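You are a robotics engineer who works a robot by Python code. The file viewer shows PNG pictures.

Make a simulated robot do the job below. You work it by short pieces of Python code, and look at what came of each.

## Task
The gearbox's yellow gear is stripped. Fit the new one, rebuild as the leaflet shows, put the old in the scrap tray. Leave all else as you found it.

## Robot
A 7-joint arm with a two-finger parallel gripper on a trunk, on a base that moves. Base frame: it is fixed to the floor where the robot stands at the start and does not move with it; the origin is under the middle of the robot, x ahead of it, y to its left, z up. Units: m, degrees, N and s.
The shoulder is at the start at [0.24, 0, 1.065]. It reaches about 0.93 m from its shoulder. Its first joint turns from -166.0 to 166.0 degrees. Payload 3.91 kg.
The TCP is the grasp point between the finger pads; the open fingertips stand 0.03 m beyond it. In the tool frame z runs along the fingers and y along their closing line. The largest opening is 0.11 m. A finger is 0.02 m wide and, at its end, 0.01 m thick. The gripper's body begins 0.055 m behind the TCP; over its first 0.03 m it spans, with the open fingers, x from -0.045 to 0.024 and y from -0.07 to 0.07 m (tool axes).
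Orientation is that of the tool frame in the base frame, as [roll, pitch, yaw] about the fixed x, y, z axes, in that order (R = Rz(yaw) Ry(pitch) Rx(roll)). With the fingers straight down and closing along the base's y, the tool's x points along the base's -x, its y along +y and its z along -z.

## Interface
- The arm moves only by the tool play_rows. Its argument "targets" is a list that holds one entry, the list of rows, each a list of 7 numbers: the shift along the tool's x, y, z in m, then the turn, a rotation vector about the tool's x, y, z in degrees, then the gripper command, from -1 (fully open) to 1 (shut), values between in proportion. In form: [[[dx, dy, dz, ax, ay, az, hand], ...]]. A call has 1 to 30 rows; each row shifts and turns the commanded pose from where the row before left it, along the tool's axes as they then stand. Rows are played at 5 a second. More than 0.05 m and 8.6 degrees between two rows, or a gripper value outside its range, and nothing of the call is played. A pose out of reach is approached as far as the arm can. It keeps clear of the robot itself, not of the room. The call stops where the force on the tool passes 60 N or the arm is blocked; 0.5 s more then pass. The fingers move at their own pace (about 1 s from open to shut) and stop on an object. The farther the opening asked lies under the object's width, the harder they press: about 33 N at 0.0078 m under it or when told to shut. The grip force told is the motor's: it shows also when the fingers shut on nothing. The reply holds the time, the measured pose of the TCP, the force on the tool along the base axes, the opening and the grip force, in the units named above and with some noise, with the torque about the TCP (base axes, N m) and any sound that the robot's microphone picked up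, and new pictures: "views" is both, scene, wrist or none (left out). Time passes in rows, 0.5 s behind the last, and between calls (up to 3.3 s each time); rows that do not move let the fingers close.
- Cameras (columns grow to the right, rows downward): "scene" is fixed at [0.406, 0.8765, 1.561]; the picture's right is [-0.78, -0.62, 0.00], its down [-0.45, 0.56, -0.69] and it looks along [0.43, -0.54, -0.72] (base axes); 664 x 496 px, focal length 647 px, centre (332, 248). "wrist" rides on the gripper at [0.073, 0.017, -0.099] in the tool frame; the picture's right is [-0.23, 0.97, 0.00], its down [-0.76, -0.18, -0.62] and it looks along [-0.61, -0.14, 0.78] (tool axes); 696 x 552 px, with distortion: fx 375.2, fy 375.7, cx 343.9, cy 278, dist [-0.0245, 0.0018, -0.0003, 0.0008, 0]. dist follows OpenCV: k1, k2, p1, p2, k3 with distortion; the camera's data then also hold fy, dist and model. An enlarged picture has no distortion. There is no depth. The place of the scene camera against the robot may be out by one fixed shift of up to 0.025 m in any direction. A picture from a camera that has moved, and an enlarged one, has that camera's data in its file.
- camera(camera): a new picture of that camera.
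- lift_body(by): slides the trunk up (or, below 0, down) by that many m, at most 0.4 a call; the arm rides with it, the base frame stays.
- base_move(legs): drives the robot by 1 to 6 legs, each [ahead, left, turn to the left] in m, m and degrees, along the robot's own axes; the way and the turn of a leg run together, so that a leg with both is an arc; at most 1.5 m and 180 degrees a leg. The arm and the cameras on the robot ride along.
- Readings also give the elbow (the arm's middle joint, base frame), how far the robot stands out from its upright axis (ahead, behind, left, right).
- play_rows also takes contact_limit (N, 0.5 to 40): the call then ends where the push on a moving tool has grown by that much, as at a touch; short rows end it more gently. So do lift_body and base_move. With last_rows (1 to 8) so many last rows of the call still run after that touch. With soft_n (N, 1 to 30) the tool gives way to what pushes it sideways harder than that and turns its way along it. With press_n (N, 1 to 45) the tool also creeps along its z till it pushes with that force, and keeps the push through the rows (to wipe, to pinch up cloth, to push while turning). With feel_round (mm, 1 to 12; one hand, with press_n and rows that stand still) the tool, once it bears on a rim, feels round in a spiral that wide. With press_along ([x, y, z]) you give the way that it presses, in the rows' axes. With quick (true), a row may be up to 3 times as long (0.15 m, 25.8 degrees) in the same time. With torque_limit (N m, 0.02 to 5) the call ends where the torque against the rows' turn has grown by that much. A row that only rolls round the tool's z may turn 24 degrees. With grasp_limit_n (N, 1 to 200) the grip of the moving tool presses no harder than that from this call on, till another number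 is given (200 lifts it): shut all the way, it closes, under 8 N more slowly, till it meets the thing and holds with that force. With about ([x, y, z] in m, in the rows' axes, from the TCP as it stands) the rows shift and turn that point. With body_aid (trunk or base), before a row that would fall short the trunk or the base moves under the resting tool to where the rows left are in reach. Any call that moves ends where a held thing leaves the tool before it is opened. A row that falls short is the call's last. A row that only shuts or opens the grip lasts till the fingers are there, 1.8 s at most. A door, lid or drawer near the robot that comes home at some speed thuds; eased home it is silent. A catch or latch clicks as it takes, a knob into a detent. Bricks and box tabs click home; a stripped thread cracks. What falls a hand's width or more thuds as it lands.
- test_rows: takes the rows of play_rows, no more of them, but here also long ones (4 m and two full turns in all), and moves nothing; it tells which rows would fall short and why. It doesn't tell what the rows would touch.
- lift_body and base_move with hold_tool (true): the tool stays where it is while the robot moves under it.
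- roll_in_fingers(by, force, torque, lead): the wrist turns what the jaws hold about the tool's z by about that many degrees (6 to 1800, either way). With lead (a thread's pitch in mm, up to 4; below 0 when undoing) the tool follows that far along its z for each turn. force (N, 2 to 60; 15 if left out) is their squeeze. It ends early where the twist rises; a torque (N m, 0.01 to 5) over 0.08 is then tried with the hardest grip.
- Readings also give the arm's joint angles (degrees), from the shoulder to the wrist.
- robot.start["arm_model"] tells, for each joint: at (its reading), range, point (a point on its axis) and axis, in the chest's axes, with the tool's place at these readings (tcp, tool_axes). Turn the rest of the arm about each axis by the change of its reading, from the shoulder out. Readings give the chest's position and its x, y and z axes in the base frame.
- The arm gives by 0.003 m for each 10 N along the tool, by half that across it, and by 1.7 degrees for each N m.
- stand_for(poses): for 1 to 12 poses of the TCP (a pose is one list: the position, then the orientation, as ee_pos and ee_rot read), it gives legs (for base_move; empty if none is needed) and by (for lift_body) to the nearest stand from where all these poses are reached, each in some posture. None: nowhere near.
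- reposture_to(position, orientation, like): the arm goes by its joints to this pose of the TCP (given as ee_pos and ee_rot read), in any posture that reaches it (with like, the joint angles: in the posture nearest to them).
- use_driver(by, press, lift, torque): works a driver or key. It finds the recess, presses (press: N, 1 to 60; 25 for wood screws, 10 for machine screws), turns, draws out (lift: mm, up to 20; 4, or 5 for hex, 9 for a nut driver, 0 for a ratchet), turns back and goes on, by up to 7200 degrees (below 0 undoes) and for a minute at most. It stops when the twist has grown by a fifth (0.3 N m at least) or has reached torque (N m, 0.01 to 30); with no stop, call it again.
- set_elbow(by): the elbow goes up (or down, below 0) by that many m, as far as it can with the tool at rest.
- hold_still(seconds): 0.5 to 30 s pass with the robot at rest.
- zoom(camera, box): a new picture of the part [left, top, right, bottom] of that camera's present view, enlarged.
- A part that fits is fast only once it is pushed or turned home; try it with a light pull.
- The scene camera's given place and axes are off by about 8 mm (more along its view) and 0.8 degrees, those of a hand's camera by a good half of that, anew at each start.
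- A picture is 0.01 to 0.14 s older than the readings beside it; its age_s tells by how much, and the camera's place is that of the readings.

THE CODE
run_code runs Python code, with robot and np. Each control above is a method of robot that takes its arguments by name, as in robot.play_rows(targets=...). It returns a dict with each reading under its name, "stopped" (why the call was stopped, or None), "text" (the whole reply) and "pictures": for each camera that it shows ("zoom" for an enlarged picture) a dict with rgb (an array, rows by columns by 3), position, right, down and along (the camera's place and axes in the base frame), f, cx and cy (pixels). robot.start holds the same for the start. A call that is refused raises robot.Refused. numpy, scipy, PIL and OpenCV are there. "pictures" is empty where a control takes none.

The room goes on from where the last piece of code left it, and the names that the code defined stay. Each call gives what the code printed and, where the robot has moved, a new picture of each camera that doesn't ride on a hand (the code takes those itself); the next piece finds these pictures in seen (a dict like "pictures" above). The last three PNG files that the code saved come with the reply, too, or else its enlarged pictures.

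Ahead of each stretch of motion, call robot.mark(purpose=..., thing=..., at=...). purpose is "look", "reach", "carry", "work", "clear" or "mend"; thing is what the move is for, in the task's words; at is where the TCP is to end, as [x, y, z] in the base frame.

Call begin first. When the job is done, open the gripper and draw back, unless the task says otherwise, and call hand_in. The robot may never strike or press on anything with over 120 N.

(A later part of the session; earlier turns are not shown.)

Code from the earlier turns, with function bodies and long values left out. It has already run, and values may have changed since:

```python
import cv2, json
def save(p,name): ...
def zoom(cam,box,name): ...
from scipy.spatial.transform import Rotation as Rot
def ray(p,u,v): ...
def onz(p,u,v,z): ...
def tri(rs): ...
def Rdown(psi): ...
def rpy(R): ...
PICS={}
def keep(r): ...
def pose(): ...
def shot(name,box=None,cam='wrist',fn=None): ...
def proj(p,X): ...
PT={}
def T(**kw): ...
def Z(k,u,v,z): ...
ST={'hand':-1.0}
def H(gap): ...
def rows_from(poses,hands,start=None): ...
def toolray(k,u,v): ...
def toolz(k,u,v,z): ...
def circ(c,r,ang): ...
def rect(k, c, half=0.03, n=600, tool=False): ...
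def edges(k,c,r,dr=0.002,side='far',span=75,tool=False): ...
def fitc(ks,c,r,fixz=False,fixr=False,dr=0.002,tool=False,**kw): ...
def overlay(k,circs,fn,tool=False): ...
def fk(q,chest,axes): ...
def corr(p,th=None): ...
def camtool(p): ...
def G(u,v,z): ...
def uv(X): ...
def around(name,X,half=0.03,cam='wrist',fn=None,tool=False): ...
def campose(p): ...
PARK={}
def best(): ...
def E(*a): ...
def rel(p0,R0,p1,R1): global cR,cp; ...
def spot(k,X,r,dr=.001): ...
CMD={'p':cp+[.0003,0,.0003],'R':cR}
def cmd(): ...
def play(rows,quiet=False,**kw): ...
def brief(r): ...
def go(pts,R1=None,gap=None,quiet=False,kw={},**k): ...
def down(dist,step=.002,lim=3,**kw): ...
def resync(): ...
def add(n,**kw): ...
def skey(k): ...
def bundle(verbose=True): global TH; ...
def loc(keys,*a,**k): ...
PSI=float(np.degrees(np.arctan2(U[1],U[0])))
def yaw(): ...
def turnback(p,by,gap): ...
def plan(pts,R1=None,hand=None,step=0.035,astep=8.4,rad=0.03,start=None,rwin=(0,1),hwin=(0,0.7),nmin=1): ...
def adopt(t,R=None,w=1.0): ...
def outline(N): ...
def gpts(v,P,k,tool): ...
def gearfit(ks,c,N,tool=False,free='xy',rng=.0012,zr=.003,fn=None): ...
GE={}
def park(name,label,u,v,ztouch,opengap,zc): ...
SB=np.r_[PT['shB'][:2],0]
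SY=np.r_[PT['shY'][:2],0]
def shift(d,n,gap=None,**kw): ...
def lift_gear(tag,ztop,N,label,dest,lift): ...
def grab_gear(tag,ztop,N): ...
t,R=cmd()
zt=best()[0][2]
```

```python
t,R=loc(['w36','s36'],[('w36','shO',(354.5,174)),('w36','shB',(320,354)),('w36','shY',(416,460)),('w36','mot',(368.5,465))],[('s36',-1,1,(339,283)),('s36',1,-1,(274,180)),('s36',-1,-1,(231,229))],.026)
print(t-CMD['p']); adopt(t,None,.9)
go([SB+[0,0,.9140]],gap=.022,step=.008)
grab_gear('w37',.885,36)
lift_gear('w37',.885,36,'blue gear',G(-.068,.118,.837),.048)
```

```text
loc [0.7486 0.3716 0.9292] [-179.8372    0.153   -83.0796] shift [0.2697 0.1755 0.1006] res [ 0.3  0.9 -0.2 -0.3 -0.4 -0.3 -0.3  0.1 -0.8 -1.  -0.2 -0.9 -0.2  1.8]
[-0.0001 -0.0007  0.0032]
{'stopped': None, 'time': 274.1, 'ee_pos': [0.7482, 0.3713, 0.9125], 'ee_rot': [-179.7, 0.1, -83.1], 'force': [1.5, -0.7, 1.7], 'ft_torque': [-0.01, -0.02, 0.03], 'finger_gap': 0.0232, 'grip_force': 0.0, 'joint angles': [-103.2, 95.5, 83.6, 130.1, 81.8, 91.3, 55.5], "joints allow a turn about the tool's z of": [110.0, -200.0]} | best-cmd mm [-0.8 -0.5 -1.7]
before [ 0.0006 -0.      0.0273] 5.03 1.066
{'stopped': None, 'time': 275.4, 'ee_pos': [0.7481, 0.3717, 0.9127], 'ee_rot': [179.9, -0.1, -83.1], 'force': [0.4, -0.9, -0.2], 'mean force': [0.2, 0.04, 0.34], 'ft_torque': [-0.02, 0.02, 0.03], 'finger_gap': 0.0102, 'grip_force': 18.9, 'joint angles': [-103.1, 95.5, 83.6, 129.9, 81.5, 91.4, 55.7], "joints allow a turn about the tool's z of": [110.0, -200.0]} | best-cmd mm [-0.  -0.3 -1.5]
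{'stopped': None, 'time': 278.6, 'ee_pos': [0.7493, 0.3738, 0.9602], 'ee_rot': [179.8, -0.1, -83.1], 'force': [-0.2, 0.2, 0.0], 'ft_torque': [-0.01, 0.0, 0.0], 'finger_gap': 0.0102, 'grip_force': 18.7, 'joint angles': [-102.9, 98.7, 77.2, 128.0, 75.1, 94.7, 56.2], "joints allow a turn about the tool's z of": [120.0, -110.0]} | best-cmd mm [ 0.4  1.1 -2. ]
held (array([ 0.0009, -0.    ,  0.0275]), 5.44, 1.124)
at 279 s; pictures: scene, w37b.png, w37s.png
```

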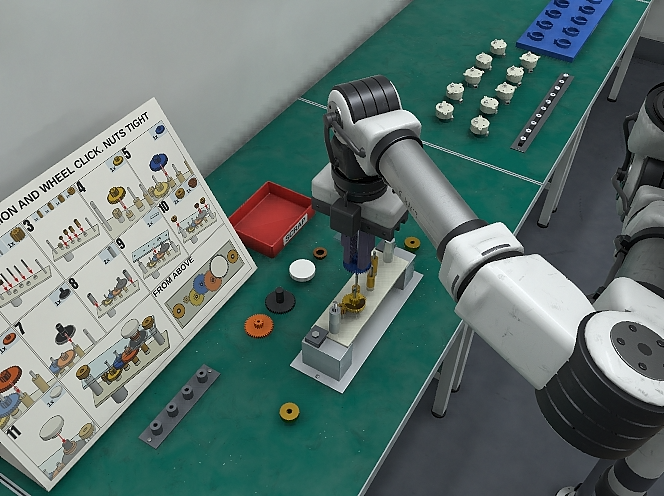

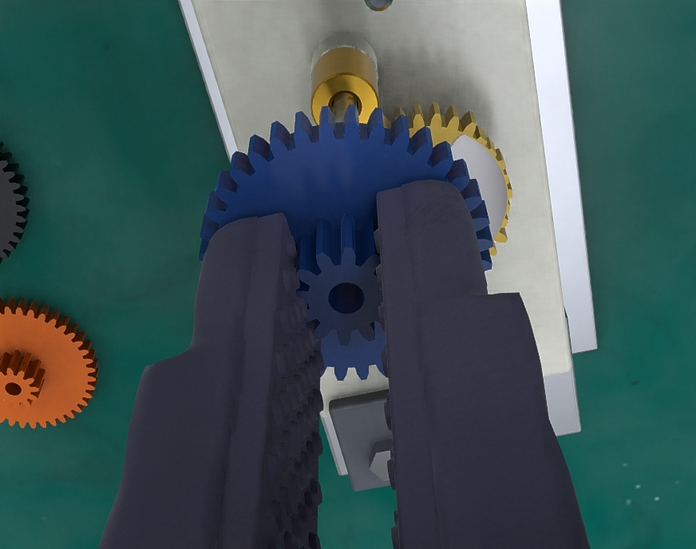

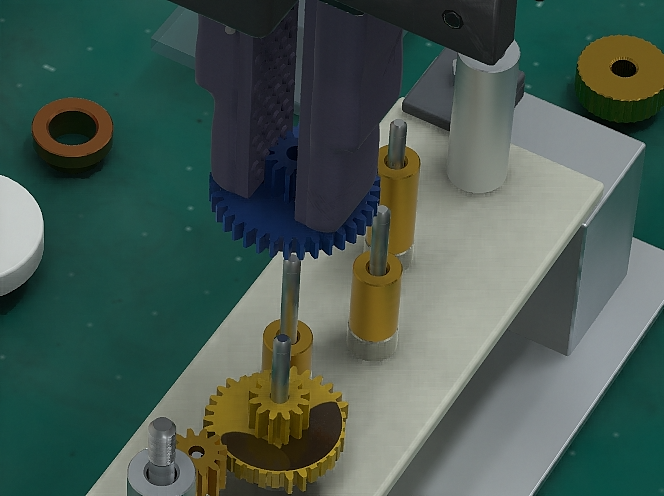

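```python
CMD['p'][2]-=.0017
park('B','blue gear',-.068,0.118,.8345,.026,.9605)
robot.mark(purpose='reach',thing='stripped yellow gear',at=list(SY+[0,0,.908]))
t,R=cmd()
go([np.r_[t[:2],0.962],SY+[0,0,.962],SY+[0,0,.922]],rad=0.035)
around('w38',G(.055,0,.89),.045); around('s38',G(.05,0,.89),.045,'scene'); zt=best()[0][2]
print(gearfit(['w38'],[0,0,zt-.887],12,tool=True,rng=.0024))
```

```text
{'stopped': "stopped in row 6: the force on the tool changed by as much as was asked; the commanded pose now lies on the row's line, as far along as the tool got", 'time': 282.9, 'ee_pos': [0.8427, 0.5181, 0.8347], 'ee_rot': [179.8, -0.1, -83.1], 'force': [-0.2, 0.4, 0.4], 'ft_torque': [0.01, 0.01, 0.0], 'finger_gap': 0.0102, 'grip_force': 18.5, 'joint angles': [-92.0, 89.4, 93.2, 96.3, 90.8, 87.1, 78.5], "joints allow a turn about the tool's z of": [90.0, -250.0]} | best-cmd mm [-1.9 -0.1  0. ]
{'stopped': None, 'time': 286.7, 'ee_pos': [0.7348, 0.3932, 0.9232], 'ee_rot': [179.8, -0.1, -83.1], 'force': [-0.4, 0.6, -0.2], 'ft_torque': [0.0, -0.03, -0.02], 'finger_gap': 0.0263, 'grip_force': 0.0, 'joint angles': [-106.8, 96.7, 82.5, 129.3, 79.9, 91.6, 59.7], "joints allow a turn about the tool's z of": [110.0, -170.0]} | best-cmd mm [-1.5 -0.   1. ]
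(array([-0.    , -0.0017,  0.036 ]), 15.02, 1.497)
at 287 s; pictures: scene, w38.png, s38.png
```

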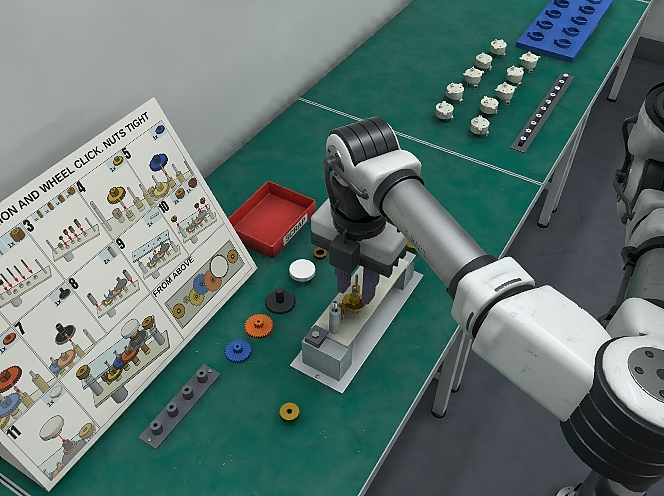

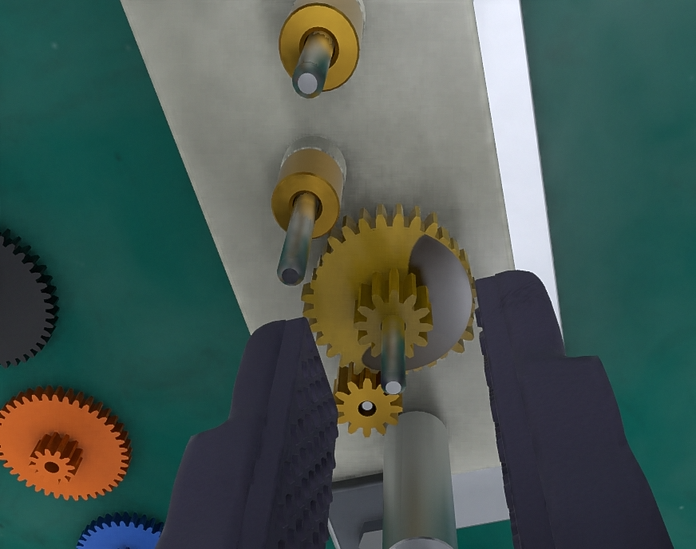

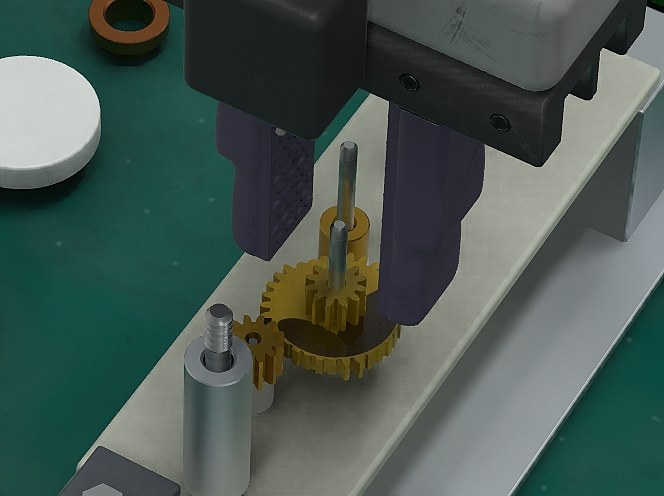

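```python
t,R=loc(['w38','s38'],[('w38','shO',(307.5,83.5)),('w38','shB',(289.5,276)),('w38','shY',(393,387)),('w38','mot',(367,408.5))],[('s38',-1,1,(378,315)),('s38',1,-1,(313,213)),('s38',-1,-1,(267,261))],.0263)
d=R.T@(SY+[0,0,.9082]-t); print(d); d[:2]*=.75
shift(d,3,.022)
around('w39',[0,0,.025],.035,tool=True,fn=False); zt=best()[0][2]
c,ph,f=gearfit(['w39'],[0,0,zt-.887],12,tool=True,rng=.002); print('before',c,ph,f)
pre=[[c[0]*.8,c[1]*.8,0,0,0,0,H(.018)]] if np.hypot(c[0],c[1])>.0008 else []
r=play(pre+[[0,0,0,0,0,0,1.0]],grasp_limit_n=20); assert .009<r['finger_gap']<.015
TRAY=G(.172,.225,0)
lift_gear('w39',.878,32,'stripped yellow gear',TRAY+[0,0,.842],.055)
```

```text
loc [0.7346 0.3926 0.9226] [179.8218  -0.0696 -83.1352] shift [-0.0052 -0.1701 -0.374 ] res [-0.2 -0.2 -0.1  0.1 -0.   0.4 -0.3 -0.1 -0.4  0.2 -0.9 -2.8  0.4  1.7]
[-0.     -0.0016  0.0144]
{'stopped': None, 'time': 287.7, 'ee_pos': [0.7366, 0.3934, 0.9073], 'ee_rot': [179.8, -0.1, -83.1], 'force': [0.1, 0.5, 0.8], 'ft_torque': [-0.04, -0.02, -0.03], 'finger_gap': 0.0223, 'grip_force': 0.0, 'joint angles': [-106.4, 95.7, 84.6, 129.3, 82.0, 90.6, 59.6], "joints allow a turn about the tool's z of": [110.0, -210.0]} | best-cmd mm [-0.3  0.6  0.3]
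before [-0.0002  0.0004  0.0209] 14.91 1.523
{'stopped': None, 'time': 289.0, 'ee_pos': [0.7363, 0.3934, 0.9073], 'ee_rot': [179.8, -0.1, -83.1], 'force': [-0.7, -0.4, 0.1], 'mean force': [-0.17, -0.08, -0.06], 'ft_torque': [-0.03, 0.02, -0.01], 'finger_gap': 0.0104, 'grip_force': 18.1, 'joint angles': [-106.4, 95.8, 84.7, 129.3, 82.0, 90.6, 59.6], "joints allow a turn about the tool's z of": [110.0, -210.0]} | best-cmd mm [-0.5  0.6  0.3]
{'stopped': None, 'time': 292.5, 'ee_pos': [0.7365, 0.3943, 0.9625], 'ee_rot': [179.8, -0.1, -83.1], 'force': [0.4, -0.3, -0.6], 'ft_torque': [-0.01, 0.01, 0.0], 'finger_gap': 0.0104, 'grip_force': 17.6, 'joint angles': [-106.4, 99.4, 77.2, 127.2, 74.5, 94.4, 60.3], "joints allow a turn about the tool's z of": [110.0, -100.0]} | best-cmd mm [-1.   0.4 -0.3]
held (array([ 0.    , -0.    ,  0.0299]), 5.42, 0.817)
at 293 s; pictures: scene, w39b.png, w39s.png
```

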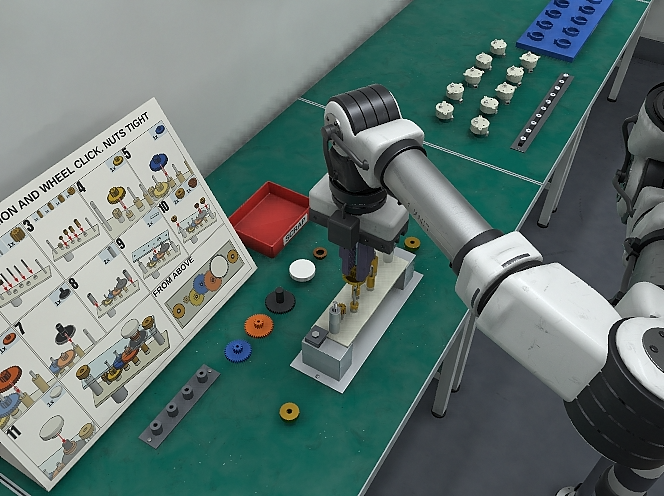

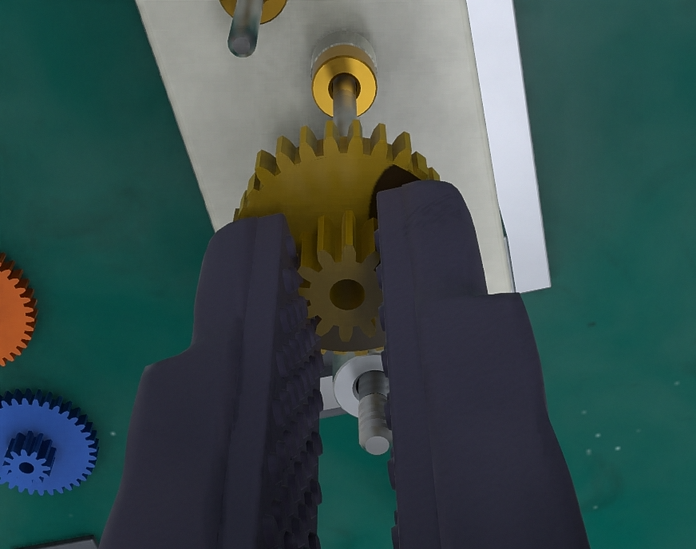

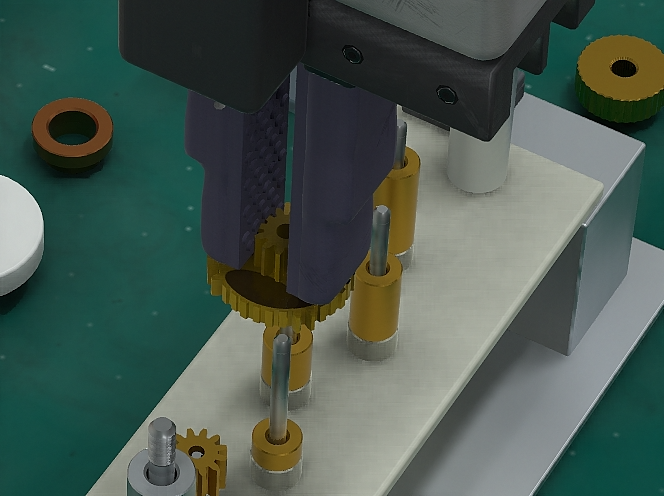

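```python
print('tray',[uv(Z('s_box',u,v,.833)) for u,v in [(116,3),(221,46),(124,150)]], uv(T(s_box=(124,150),w2=(120,180))[0]))
t,R=cmd()
rows=plan([TRAY+[0,0,.966],TRAY+[0,0,.848]],rad=.05); print(robot.test_rows(targets=[rows])['text'])
r=play(rows)
if not r['stopped']: r=down(.014,.002,2.5)
shot('w40f');
```

```text
tray [array([0.2318, 0.2721, 0.833 ]), array([0.2324, 0.1771, 0.833 ]), array([0.1055, 0.1764, 0.833 ])] [0.1071 0.1778 0.831 ]
every row is in reach
{'stopped': None, 'time': 295.9, 'ee_pos': [0.9798, 0.2941, 0.8496], 'ee_rot': [-179.8, -0.3, -83.0], 'force': [-0.1, 0.1, -0.7], 'ft_torque': [-0.01, -0.01, -0.02], 'finger_gap': 0.0102, 'grip_force': 19.3, 'joint angles': [-62.9, 94.1, 95.5, 94.7, 86.2, 83.8, 51.4], "joints allow a turn about the tool's z of": [120.0, -220.0]} | best-cmd mm [-0.6  1.2  0.7]
{'stopped': "stopped in row 6: the force on the tool changed by as much as was asked; the commanded pose now lies on the row's line, as far along as the tool got", 'time': 297.6, 'ee_pos': [0.9792, 0.2933, 0.8416], 'ee_rot': [-179.8, -0.3, -83.0], 'force': [-0.1, -0.5, 0.7], 'ft_torque': [0.03, 0.0, -0.01], 'finger_gap': 0.0102, 'grip_force': 18.8, 'joint angles': [-62.7, 93.6, 96.2, 94.7, 86.8, 83.2, 51.2], "joints allow a turn about the tool's z of": [120.0, -220.0]} | best-cmd mm [-1.   0.8  0. ]
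at 298 s; pictures: scene, w40f.png
```

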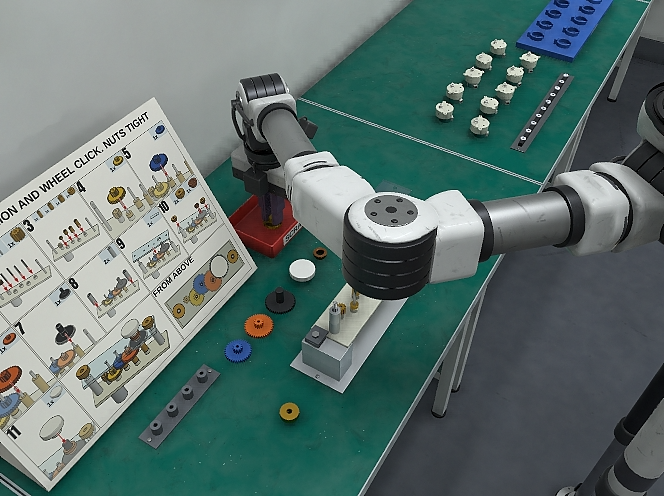

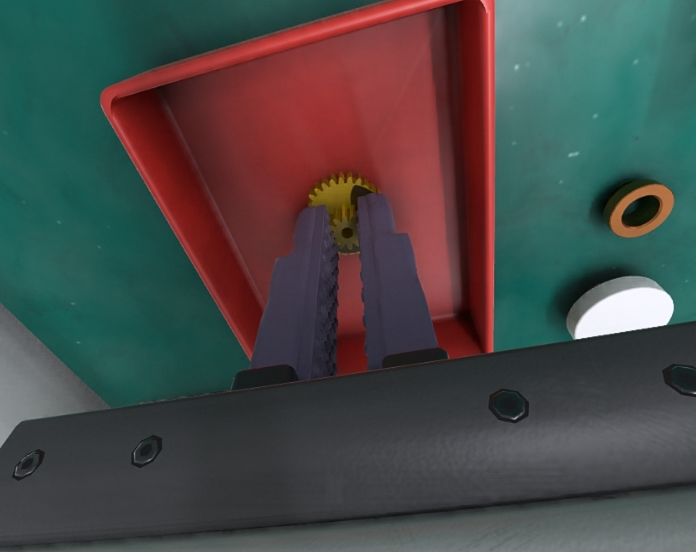

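```python
c,ph,f=gearfit(['s_c','w15d'],PT['newY'],12); print(c,ph,f); c2,ph2,f2=gearfit(['s_c','w15d'],PT['newY']-[0,0,.009],32); print(c2,ph2,f2)
dy=((ph-15-PSI)+15)%30-15; YY=PSI+dy; print('yaw for new gear',YY)
NY=np.r_[c[:2],0]
robot.mark(purpose='clear',thing='stripped yellow gear',at=list(TRAY+[0,0,.9]))
play([[0,0,0,0,0,0,H(.025)]],quiet=True)
robot.mark(purpose='reach',thing='new yellow gear',at=list(NY+[0,0,.836]))
t,R=cmd()
go([np.r_[t[:2],0.905],NY+[0,0,.905],NY+[0,0,.853]],R1=Rdown(YY),rad=0.035,rwin=(.2,.8))
around('w41',PT['newY'],.03); around('s41',PT['newY'],.045,'scene'); zt=best()[0][2]
print(gearfit(['w41'],[0,0,zt-.816],12,tool=True,rng=.0032),gearfit(['w41'],[0,0,zt-.807],32,tool=True,rng=.0032))
```

```text
[0.797  0.1159 0.8159] 23.47 1.685
[0.797  0.1159 0.8069] 6.74 2.076
yaw for new gear -81.53
{'stopped': None, 'time': 301.7, 'ee_pos': [0.7964, 0.1185, 0.8527], 'ee_rot': [-179.9, 0.2, -81.5], 'force': [0.7, 0.3, -0.2], 'ft_torque': [0.01, -0.02, -0.02], 'finger_gap': 0.0252, 'grip_force': 0.0, 'joint angles': [-61.5, 99.4, 95.5, 135.3, 87.3, 79.6, 8.1], "joints allow a turn about the tool's z of": [160.0, -180.0]} | best-cmd mm [-0.8  2.4 -0.8]
(array([ 0.0019, -0.001 ,  0.0362]), 14.89, 1.39) (array([ 0.0019, -0.001 ,  0.0452]), 1.78, 1.87)
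at 302 s; pictures: scene, w41.png, s41.png
```

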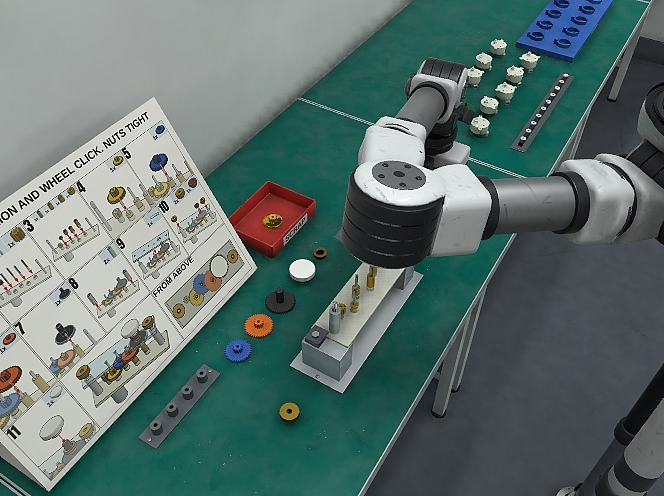

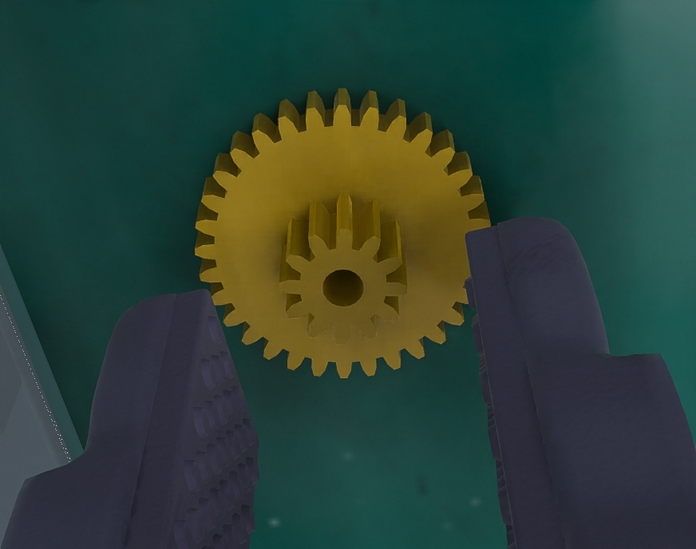

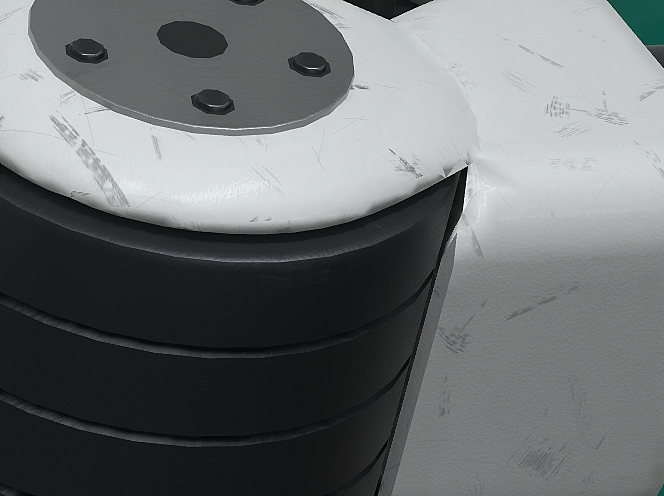

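```python
shift([.0015,-.0008,.0157],3,.022)
grab_gear('w42',.807,32)
robot.mark(purpose='carry',thing='new yellow gear',at=list(SY+[0,0,.908]))
t,R=cmd()
go([np.r_[t[:2],0.975],SY+[0,0,.975],SY+[0,0,.951]],rad=0.04,rwin=(.2,.8))
shot('w43f',fn=False); around('w43',[0,0,.025],.03,tool=True); around('w43b',G(.078,0,.9),.03); around('s43',G(.05,0,.905),.04,'scene')
print(gearfit(['w43'],[0,0,.0297],32,tool=True,free='xyz',zr=.002),gearfit(['w43'],[0,0,.0207],12,tool=True))
print('old',gearfit(['w39b'],[0,0,.0207],12,tool=True))
```

```text
{'stopped': None, 'time': 302.9, 'ee_pos': [0.7976, 0.1141, 0.8379], 'ee_rot': [-179.9, 0.2, -81.5], 'force': [0.0, -0.3, 0.2], 'ft_torque': [0.03, -0.05, 0.0], 'finger_gap': 0.0221, 'grip_force': 0.2, 'joint angles': [-60.5, 98.4, 97.8, 134.9, 89.6, 78.6, 7.5], "joints allow a turn about the tool's z of": [160.0, -180.0]} | best-cmd mm [-0.6 -0.8  0.3]
before [-0.001  -0.0003  0.0306] 1.77 1.213
{'stopped': None, 'time': 304.1, 'ee_pos': [0.7977, 0.1146, 0.8386], 'ee_rot': [-179.9, 0.2, -81.6], 'force': [0.0, 0.0, 0.8], 'ft_torque': [0.03, -0.05, -0.01], 'finger_gap': 0.0099, 'grip_force': 18.2, 'joint angles': [-60.7, 97.8, 97.5, 134.9, 89.8, 79.3, 7.7], "joints allow a turn about the tool's z of": [160.0, -180.0]} | best-cmd mm [-0.3 -0.8  0.6]
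{'stopped': None, 'time': 308.1, 'ee_pos': [0.7339, 0.3937, 0.9499], 'ee_rot': [179.9, -0.1, -83.3], 'force': [0.2, -0.8, -0.1], 'ft_torque': [-0.01, 0.03, 0.0], 'finger_gap': 0.0099, 'grip_force': 18.5, 'joint angles': [-106.5, 95.9, 77.9, 128.2, 77.6, 95.6, 59.9], "joints allow a turn about the tool's z of": [110.0, -140.0]} | best-cmd mm [-1.9  1.2 -1.5]
(array([0.0013, 0.0001, 0.0288]), 1.58, 0.971) (array([0.0009, 0.    , 0.0207]), 14.68, 1.193)
old (array([ 0.0001, -0.0001,  0.0207]), 15.12, 1.103)
at 308 s; pictures: scene, w43.png, w43b.png, s43.png
```

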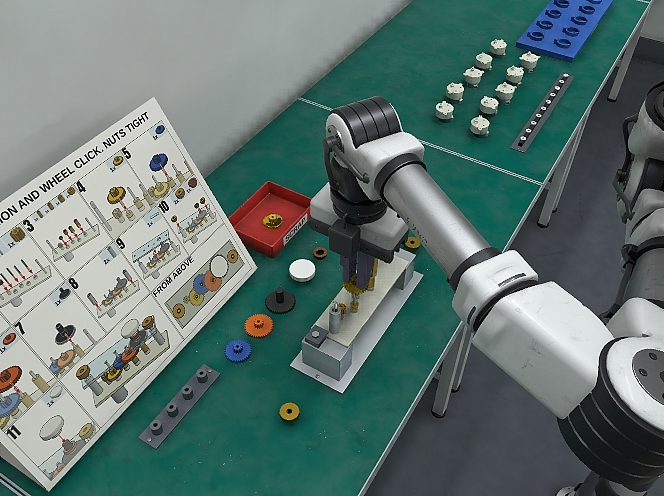

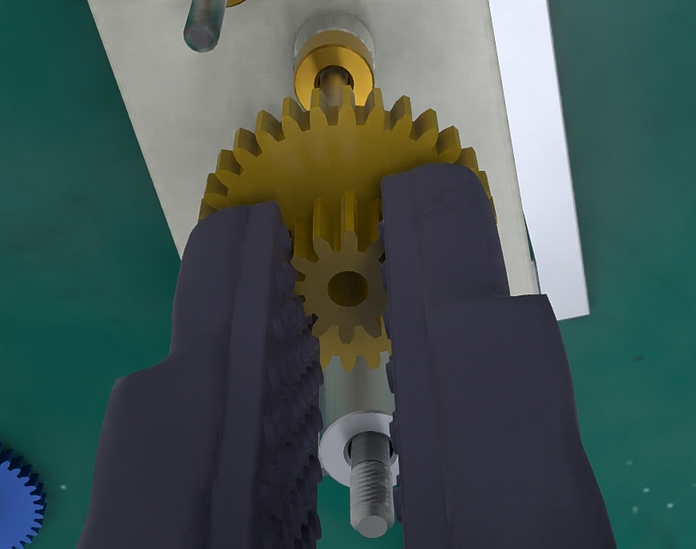

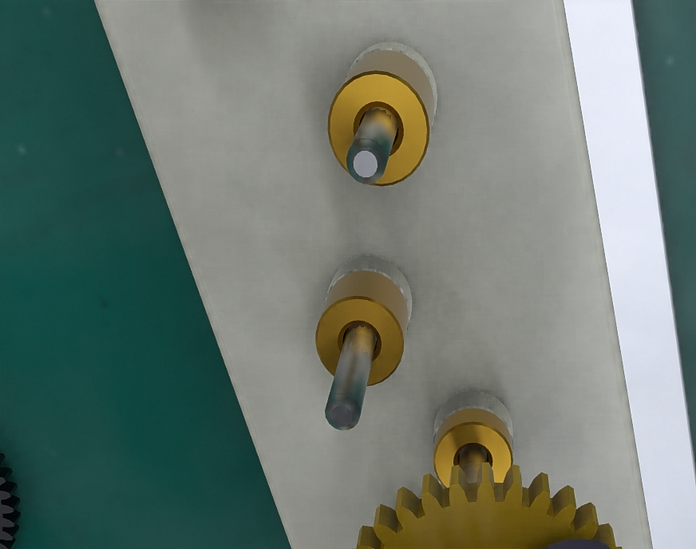

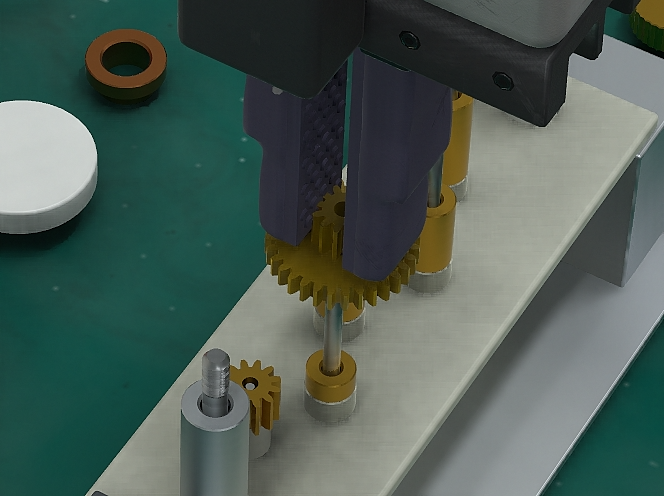

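```python
t,R=loc(['w43f','w43','w43b','s43'],[('w43b','shO',(365,164)),('w43b','shB',(341,413)),('w43','studN',(374,525))],[('s43',-1,1,(343,269)),('s43',-1,-1,(296,246))],.0099)
c0=t+R@np.array([.0009,0,.0297])
cg,pg,f=gearfit(['s43','w43'],c0,32,free='xyz',rng=.0008,zr=.001,fn='o1.png'); print(cg,pg,f,R.T@(cg-t))
cp_,pp,f=gearfit(['w43','s43'],cg+[0,0,.009],12,free='xy',rng=.0008,fn='o2.png'); print(cp_,pp,f,R.T@(cp_-t))
cm,pm,f=gearfit(['s43'],GE['M'][0],12,rng=.0004); print('motor',cm,pm,f)
def meshphase(c1,ph1,N1,c2,N2):
    th=np.degrees(np.arctan2(c2[1]-c1[1],c2[0]-c1[0])); return (th+180-(180-N1*(th-ph1))/N2)%(360/N2)
want=meshphase(GE['M'][0],pm,12,GE['Yp'][0],32); print('mesh phase',want,'now',pg)
print('offset mm',(PT['shY']-cg)*1e3)
```

```text
loc [0.7344 0.3941 0.9502] [179.9457  -0.1836 -83.2945] shift [0.2532 0.1791 0.6472] res [-0.1 -0.8  0.   0.9 -0.2  0.3 -0.2 -0.5 -0.   0.2]
[0.7345 0.3934 0.92  ] 5.09 0.884 [ 0.0006 -0.      0.0301]
[0.7346 0.3935 0.929 ] 21.99 0.993 [ 0.0006 -0.0001  0.0211]
motor [0.7438 0.4133 0.8813] 21.92 1.409
mesh phase 3.45901853941222 now 5.09
offset mm [  1.5685  -0.6115 -13.265 ]
at 308 s; pictures: o1.png, o2.png
```

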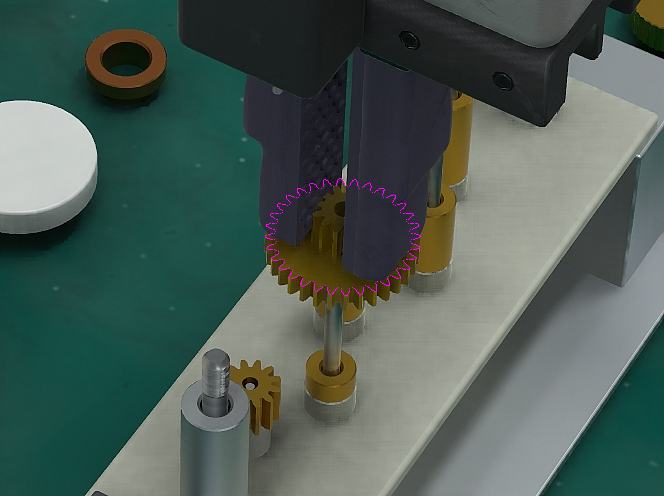

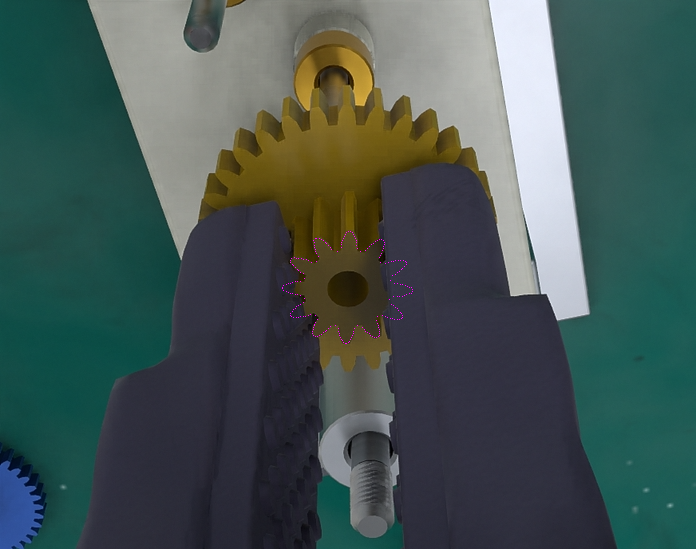

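```python
def track(ref,new,X,half=.003,search=.003):
    res=.00005; n=int(round(2*half/res)); m=int(round(search/res))
    a=rect(ref,X,n*res/2,n); b=rect(new,X,(n+2*m)*res/2,n+2*m)
    def g(x):
        x=cv2.GaussianBlur(x.astype(np.float32),(0,0),2); return np.sqrt(np.sqrt((cv2.Sobel(x,-1,1,0)**2+cv2.Sobel(x,-1,0,1)**2).sum(-1))+1)
    s=cv2.matchTemplate(g(b),g(a),cv2.TM_CCOEFF_NORMED); i,j=np.unravel_index(s.argmax(),s.shape)
    return proj(corr(PICS[new]),np.array(X)+[(j-m)*res,-(i-m)*res,0])[0],float(s.max())
def reloc(tag,refs,extra=()):
    obs=[];keys=[]
    for i,(ref,n) in enumerate(refs):
        X=PT[n] if isinstance(n,str) else n; k='%s_%d'%(tag,i); around(k,X,.025,fn=False); keys.append(k)
        q,sc=track(ref,k,X,.004 if isinstance(n,str) and n[:2]=='st' else .003 if isinstance(n,str) and n[:2]=='sh' else .0075); print(n if isinstance(n,str) else 'pt',round(sc,2),end='; ')
        if sc>.4: obs.append((k,X,q))
    return loc(keys+list(extra),obs)
def nudge(dw,dyaw=0,n=2,**kw):
    t,R=cmd(); R1=Rot.from_euler('z',dyaw,degrees=True).as_matrix()@R
    return play(plan([t+dw],R1=R1,nmin=n),**kw)
IH=R.T@(cg-t)
d=PT['shY']-cg
nudge([d[0]*.85,d[1]*.85,-.006],want-pg,quiet=True)
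around('s44',G(.05,0,.905),.04,'scene')
t,R=reloc('w44',[('w43b','shO'),('w43b','shB'),('w43','studN')],['s44'])
g=t+R@IH; print('offset',(PT['shY']-g)*1e3, gearfit(['s44'],g,32))
```

```text
shO 0.81; shB 0.96; studN 0.62; loc [0.7353 0.3934 0.9448] [-179.9534   -0.2889  -84.4489] shift [-0.5808  0.4734  0.0955] res [-0.   0.2  0.  -0.1  0.2  0.1]
offset [ 0.6264  0.1922 -7.9206] (array([0.7356, 0.3926, 0.9147]), 4.36, 0.844)
at 309 s; pictures: scene, s44.png
```

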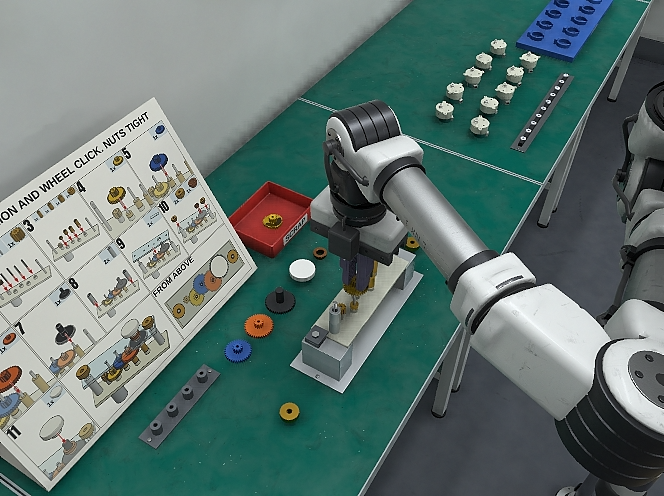

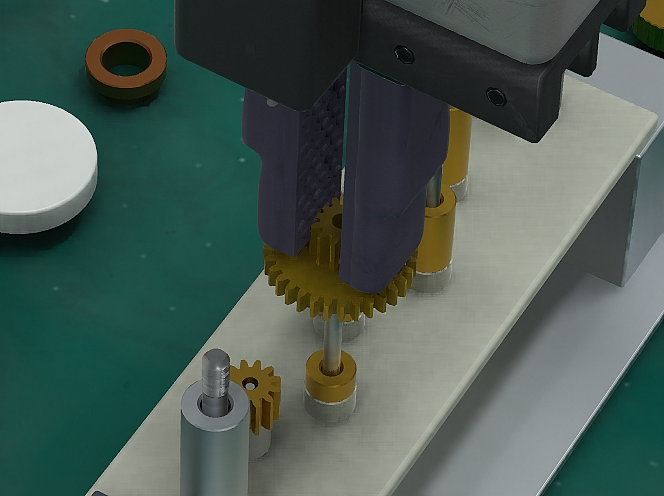

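```python
def sink(dist,step,lim,dxy=(0,0),dyaw=0,**kw):
    t,R=cmd(); n=int(np.ceil(dist/step-1e-6)); R1=Rot.from_euler('z',dyaw,degrees=True).as_matrix()@R
    return play(rows_from([(t+[dxy[0],dxy[1],-dist*(i+1)/n],R1) for i in range(n)],[ST['hand']]*n,(t,R)),contact_limit=lim,**kw)
r=sink(.026,.002,4,(.0005,.0001),-.6)
around('s45',G(.05,0,.89),.04,'scene'); around('w45',[0,0,.025],.03,tool=True)
t,R=reloc('w45',[('w38','shO'),('w38','shB')],['s45','w45']); g=t+R@IH; print(g,'offset',(PT['shY']-g)*1e3, gearfit(['s45'],g,32))
```

```text
{'stopped': None, 'time': 311.8, 'ee_pos': [0.7367, 0.3939, 0.9188], 'ee_rot': [180.0, -0.1, -85.1], 'force': [-1.7, 2.2, 0.5], 'ft_torque': [0.09, 0.04, 0.01], 'finger_gap': 0.0099, 'grip_force': 18.6, 'joint angles': [-106.2, 93.9, 82.0, 129.2, 81.9, 93.7, 61.3], "joints allow a turn about the tool's z of": [110.0, -210.0]} | best-cmd mm [-2.   1.3 -0.7]
shO 0.89; shB 0.84; loc [0.7364 0.3934 0.9183] [179.967   -0.0657 -85.0854] shift [ 0.4349 -0.284   0.0725] res [-0.  -0.2 -0.1  0.1]
[0.7364 0.3928 0.8882] offset [-0.3379  0.0342 18.567 ] (array([0.737 , 0.3923, 0.8882]), 3.92, 0.843)
at 312 s; pictures: scene, s45.png, w45.png
```

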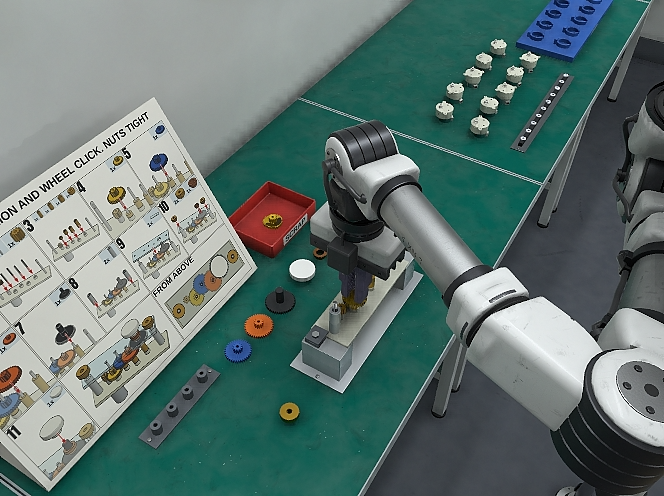

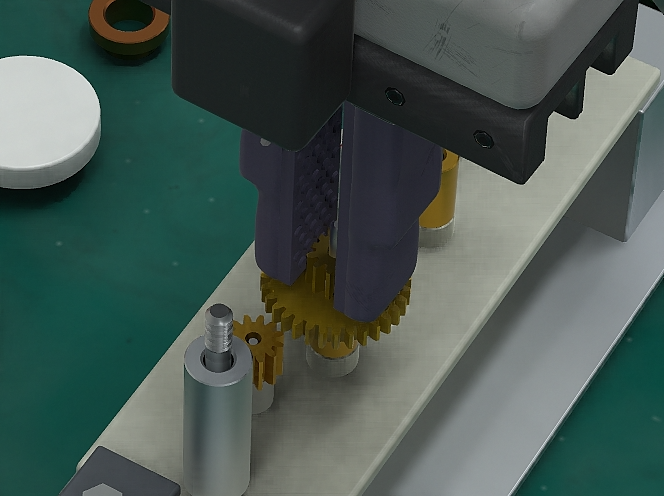

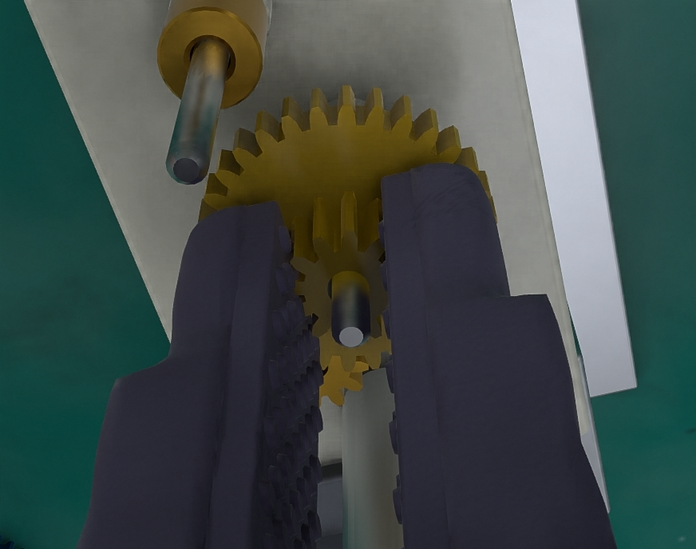

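```python
r=sink(.0135,.0015,4,(-.0005,.0005),-.3)
around('s46',G(.05,0,.885),.04,'scene'); around('w46',[0,0,.025],.03,tool=True)
t,R=reloc('w46',[('w38','shO'),('w38','shB')],['s46','w46']); g=t+R@IH; print(g,gearfit(['s46','w46'],g,32,free='xyz',rng=.0004,zr=.001))
```

```text
{'stopped': "stopped in row 9: the force on the tool changed by as much as was asked; the commanded pose now lies on the row's line, as far along as the tool got", 'time': 314.1, 'ee_pos': [0.7372, 0.3927, 0.9097], 'ee_rot': [-179.9, 0.0, -85.7], 'force': [-0.6, -0.2, 0.9], 'ft_torque': [0.02, 0.03, -0.01], 'finger_gap': 0.0099, 'grip_force': 18.1, 'joint angles': [-106.3, 93.2, 83.5, 129.5, 83.4, 93.0, 61.8], "joints allow a turn about the tool's z of": [110.0, -230.0]} | best-cmd mm [-0.9  0.2  0. ]
shO 0.71; shB 0.64; loc [0.7363 0.3932 0.9085] [-179.9642    0.0119  -85.6833] shift [-0.2713  0.1058 -0.2898] res [ 0.   0.3  0.1 -0.4]
[0.7364 0.3925 0.8784] (array([0.7364, 0.3926, 0.8782]), 2.81, 0.819)
at 314 s; pictures: scene, s46.png, w46.png
```

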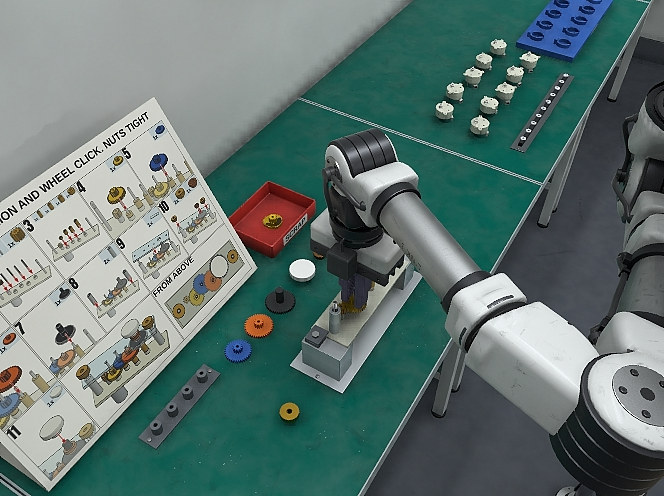

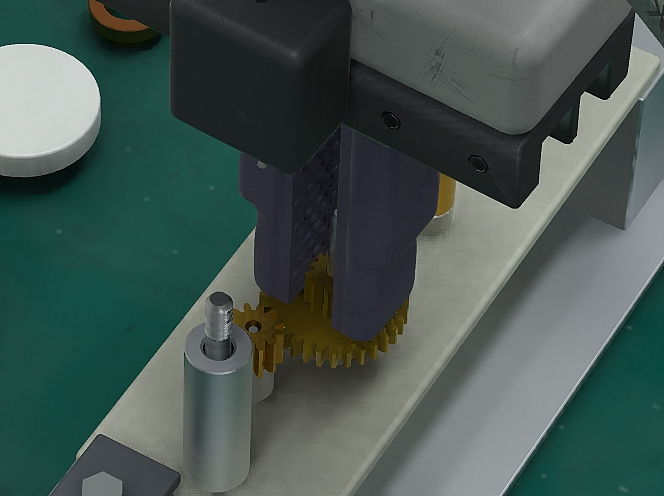

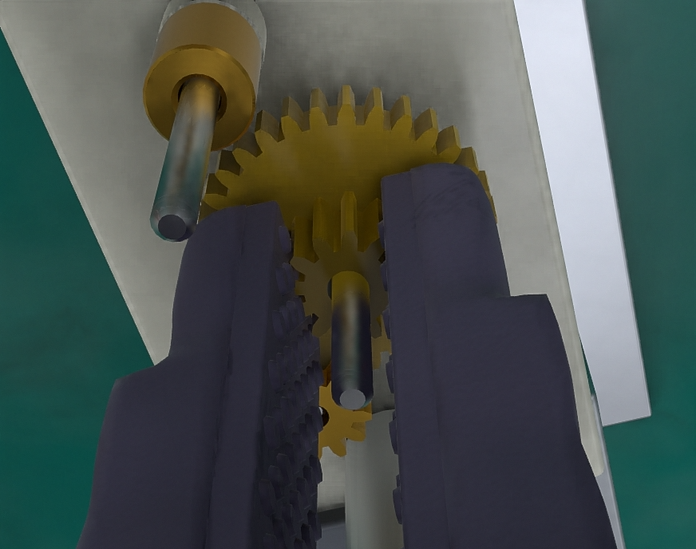

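```python
adopt(t,None,.6)
PG={}
for n,N in (('B',36),('O',40),('K',44)):
    X=np.r_[PARK[n][:2],.807]; around('spark'+n,X,.035,'scene',fn=False)
    p=PICS['wpark_'+n]; p['tcp']=(p.setdefault('tcp0',p['tcp'])+campose(p)[0])/2
    c,ph,f=gearfit(['spark'+n],X,N,rng=.0032); c2,ph2,f2=gearfit(['wpark_'+n],X,N,rng=.0032); print(n,c,ph,f,c2,ph2,f2); PG[n]=np.r_[((c+c2)/2)[:2],0]
robot.mark(purpose='clear',thing='new yellow gear',at=list(SY+[0,0,.96]))
play([[0,0,0,0,0,0,H(.025)]],quiet=True)
robot.mark(purpose='reach',thing='blue gear',at=list(PG['B']+[0,0,.836]))
t,R=cmd()
go([np.r_[t[:2],0.968],PG['B']+[0,0,.968],PG['B']+[0,0,.851]],rad=0.028)
around('w47',[0,0,.04],.03,tool=True); around('s47',G(.05,0,.885),.04,'scene'); zt=best()[0][2]
print(gearfit(['w47'],[0,0,zt-.816],12,tool=True,rng=.0032)); cB=gearfit(['w47'],[0,0,zt-.807],36,tool=True,rng=.0032); print(cB)
print('yellow',gearfit(['s47'],GE['Y'][0],32,free='z'),gearfit(['s47'],GE['Yp'][0],12,free='z'),gearfit(['s47'],GE['M'][0],12,free='z'))
```

```text
B [0.8442 0.5168 0.807 ] 1.27 2.104 [0.8432 0.5174 0.807 ] 1.3 1.355
O [0.8509 0.4664 0.807 ] 2.37 2.239 [0.8511 0.4668 0.807 ] 2.43 1.462
K [0.8574 0.4127 0.807 ] 3.24 1.771 [0.8575 0.4129 0.807 ] 3.36 1.136
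{'stopped': None, 'time': 317.9, 'ee_pos': [0.8432, 0.5165, 0.8484], 'ee_rot': [179.9, -0.3, -83.1], 'force': [-0.2, -0.7, 0.2], 'ft_torque': [0.02, 0.03, 0.02], 'finger_gap': 0.0251, 'grip_force': 0.0, 'joint angles': [-92.2, 89.3, 91.2, 96.6, 90.5, 88.9, 78.4], "joints allow a turn about the tool's z of": [90.0, -250.0]} | best-cmd mm [-0.2 -0.5 -1.9]
(array([-0.0001, -0.001 ,  0.0331]), 15.5, 1.524)
(array([-0.0002, -0.001 ,  0.0421]), 5.62, 1.591)
yellow (array([0.7363, 0.3928, 0.8813]), 6.66, 0.544) (array([0.7362, 0.3927, 0.884 ]), 6.74, 0.552) (array([0.7438, 0.4133, 0.8822]), 7.12, 0.714)
at 318 s; pictures: scene, w47.png, s47.png
```

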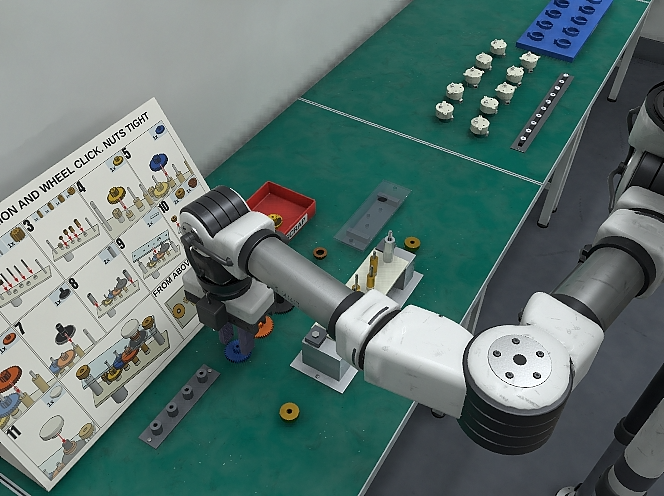

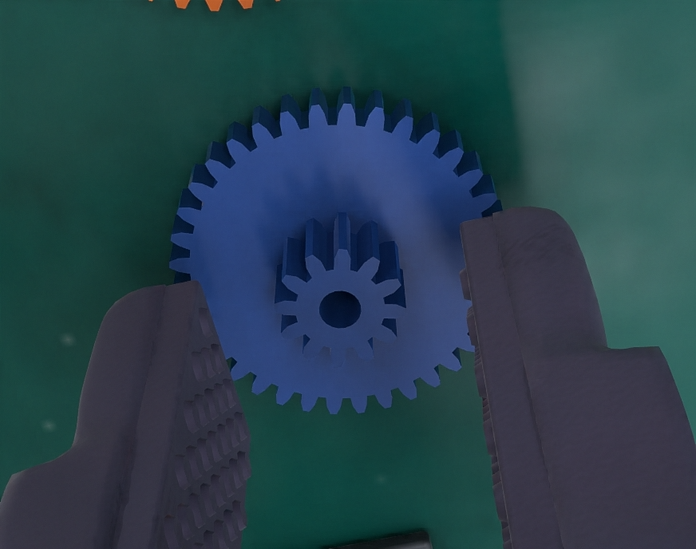

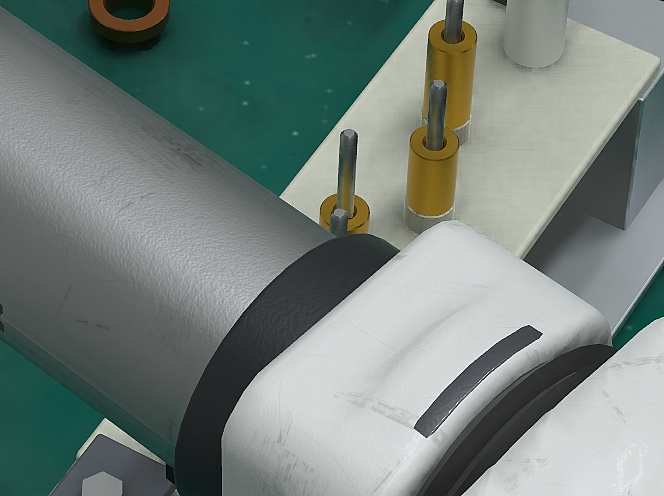

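```python
def wrap(a,p): return (a+p/2)%p-p/2
shift([0,-.0008,.0126],3,.022,quiet=True)
grab_gear('w48',.807,36)
adopt(best()[0],None,.7)
want=meshphase(GE['Yp'][0],19.7,12,GE['Bp'][0],36); dy=wrap(want-1.3,10); print(want,dy)
robot.mark(purpose='carry',thing='blue gear',at=list(SB+[0,0,.9145]))
t,R=cmd()
go([np.r_[t[:2],0.972],SB+[0,0,.972],SB+[0,0,.950]],R1=Rdown(PSI+dy),rad=0.04,rwin=(.2,.8))
around('w49',[0,0,.025],.035,tool=True); around('w49b',G(.1,0,.9),.03); around('s49',G(.065,0,.905),.04,'scene');
```

```text
before [-0.0003 -0.0002  0.0308] 5.62 1.303
{'stopped': None, 'time': 320.1, 'ee_pos': [0.8437, 0.5182, 0.8386], 'ee_rot': [179.9, -0.3, -83.1], 'force': [0.1, 0.1, -0.4], 'mean force': [-0.06, -0.05, -0.09], 'ft_torque': [0.01, -0.01, 0.0], 'finger_gap': 0.0104, 'grip_force': 17.7, 'joint angles': [-92.1, 88.5, 92.2, 96.4, 91.4, 88.0, 78.4], "joints allow a turn about the tool's z of": [90.0, -250.0]} | best-cmd mm [-1.1  0.8 -0.3]
0.49698482546627076 -0.8030151745337291
{'stopped': None, 'time': 323.1, 'ee_pos': [0.7488, 0.3727, 0.9494], 'ee_rot': [-180.0, -0.1, -83.5], 'force': [-0.8, -0.1, 0.3], 'ft_torque': [0.0, 0.02, -0.02], 'finger_gap': 0.0104, 'grip_force': 17.9, 'joint angles': [-103.0, 96.8, 78.2, 128.6, 77.1, 94.7, 56.4], "joints allow a turn about the tool's z of": [110.0, -140.0]} | best-cmd mm [ 0.2  0.7 -1. ]
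at 323 s; pictures: scene, w49.png, w49b.png, s49.png
```

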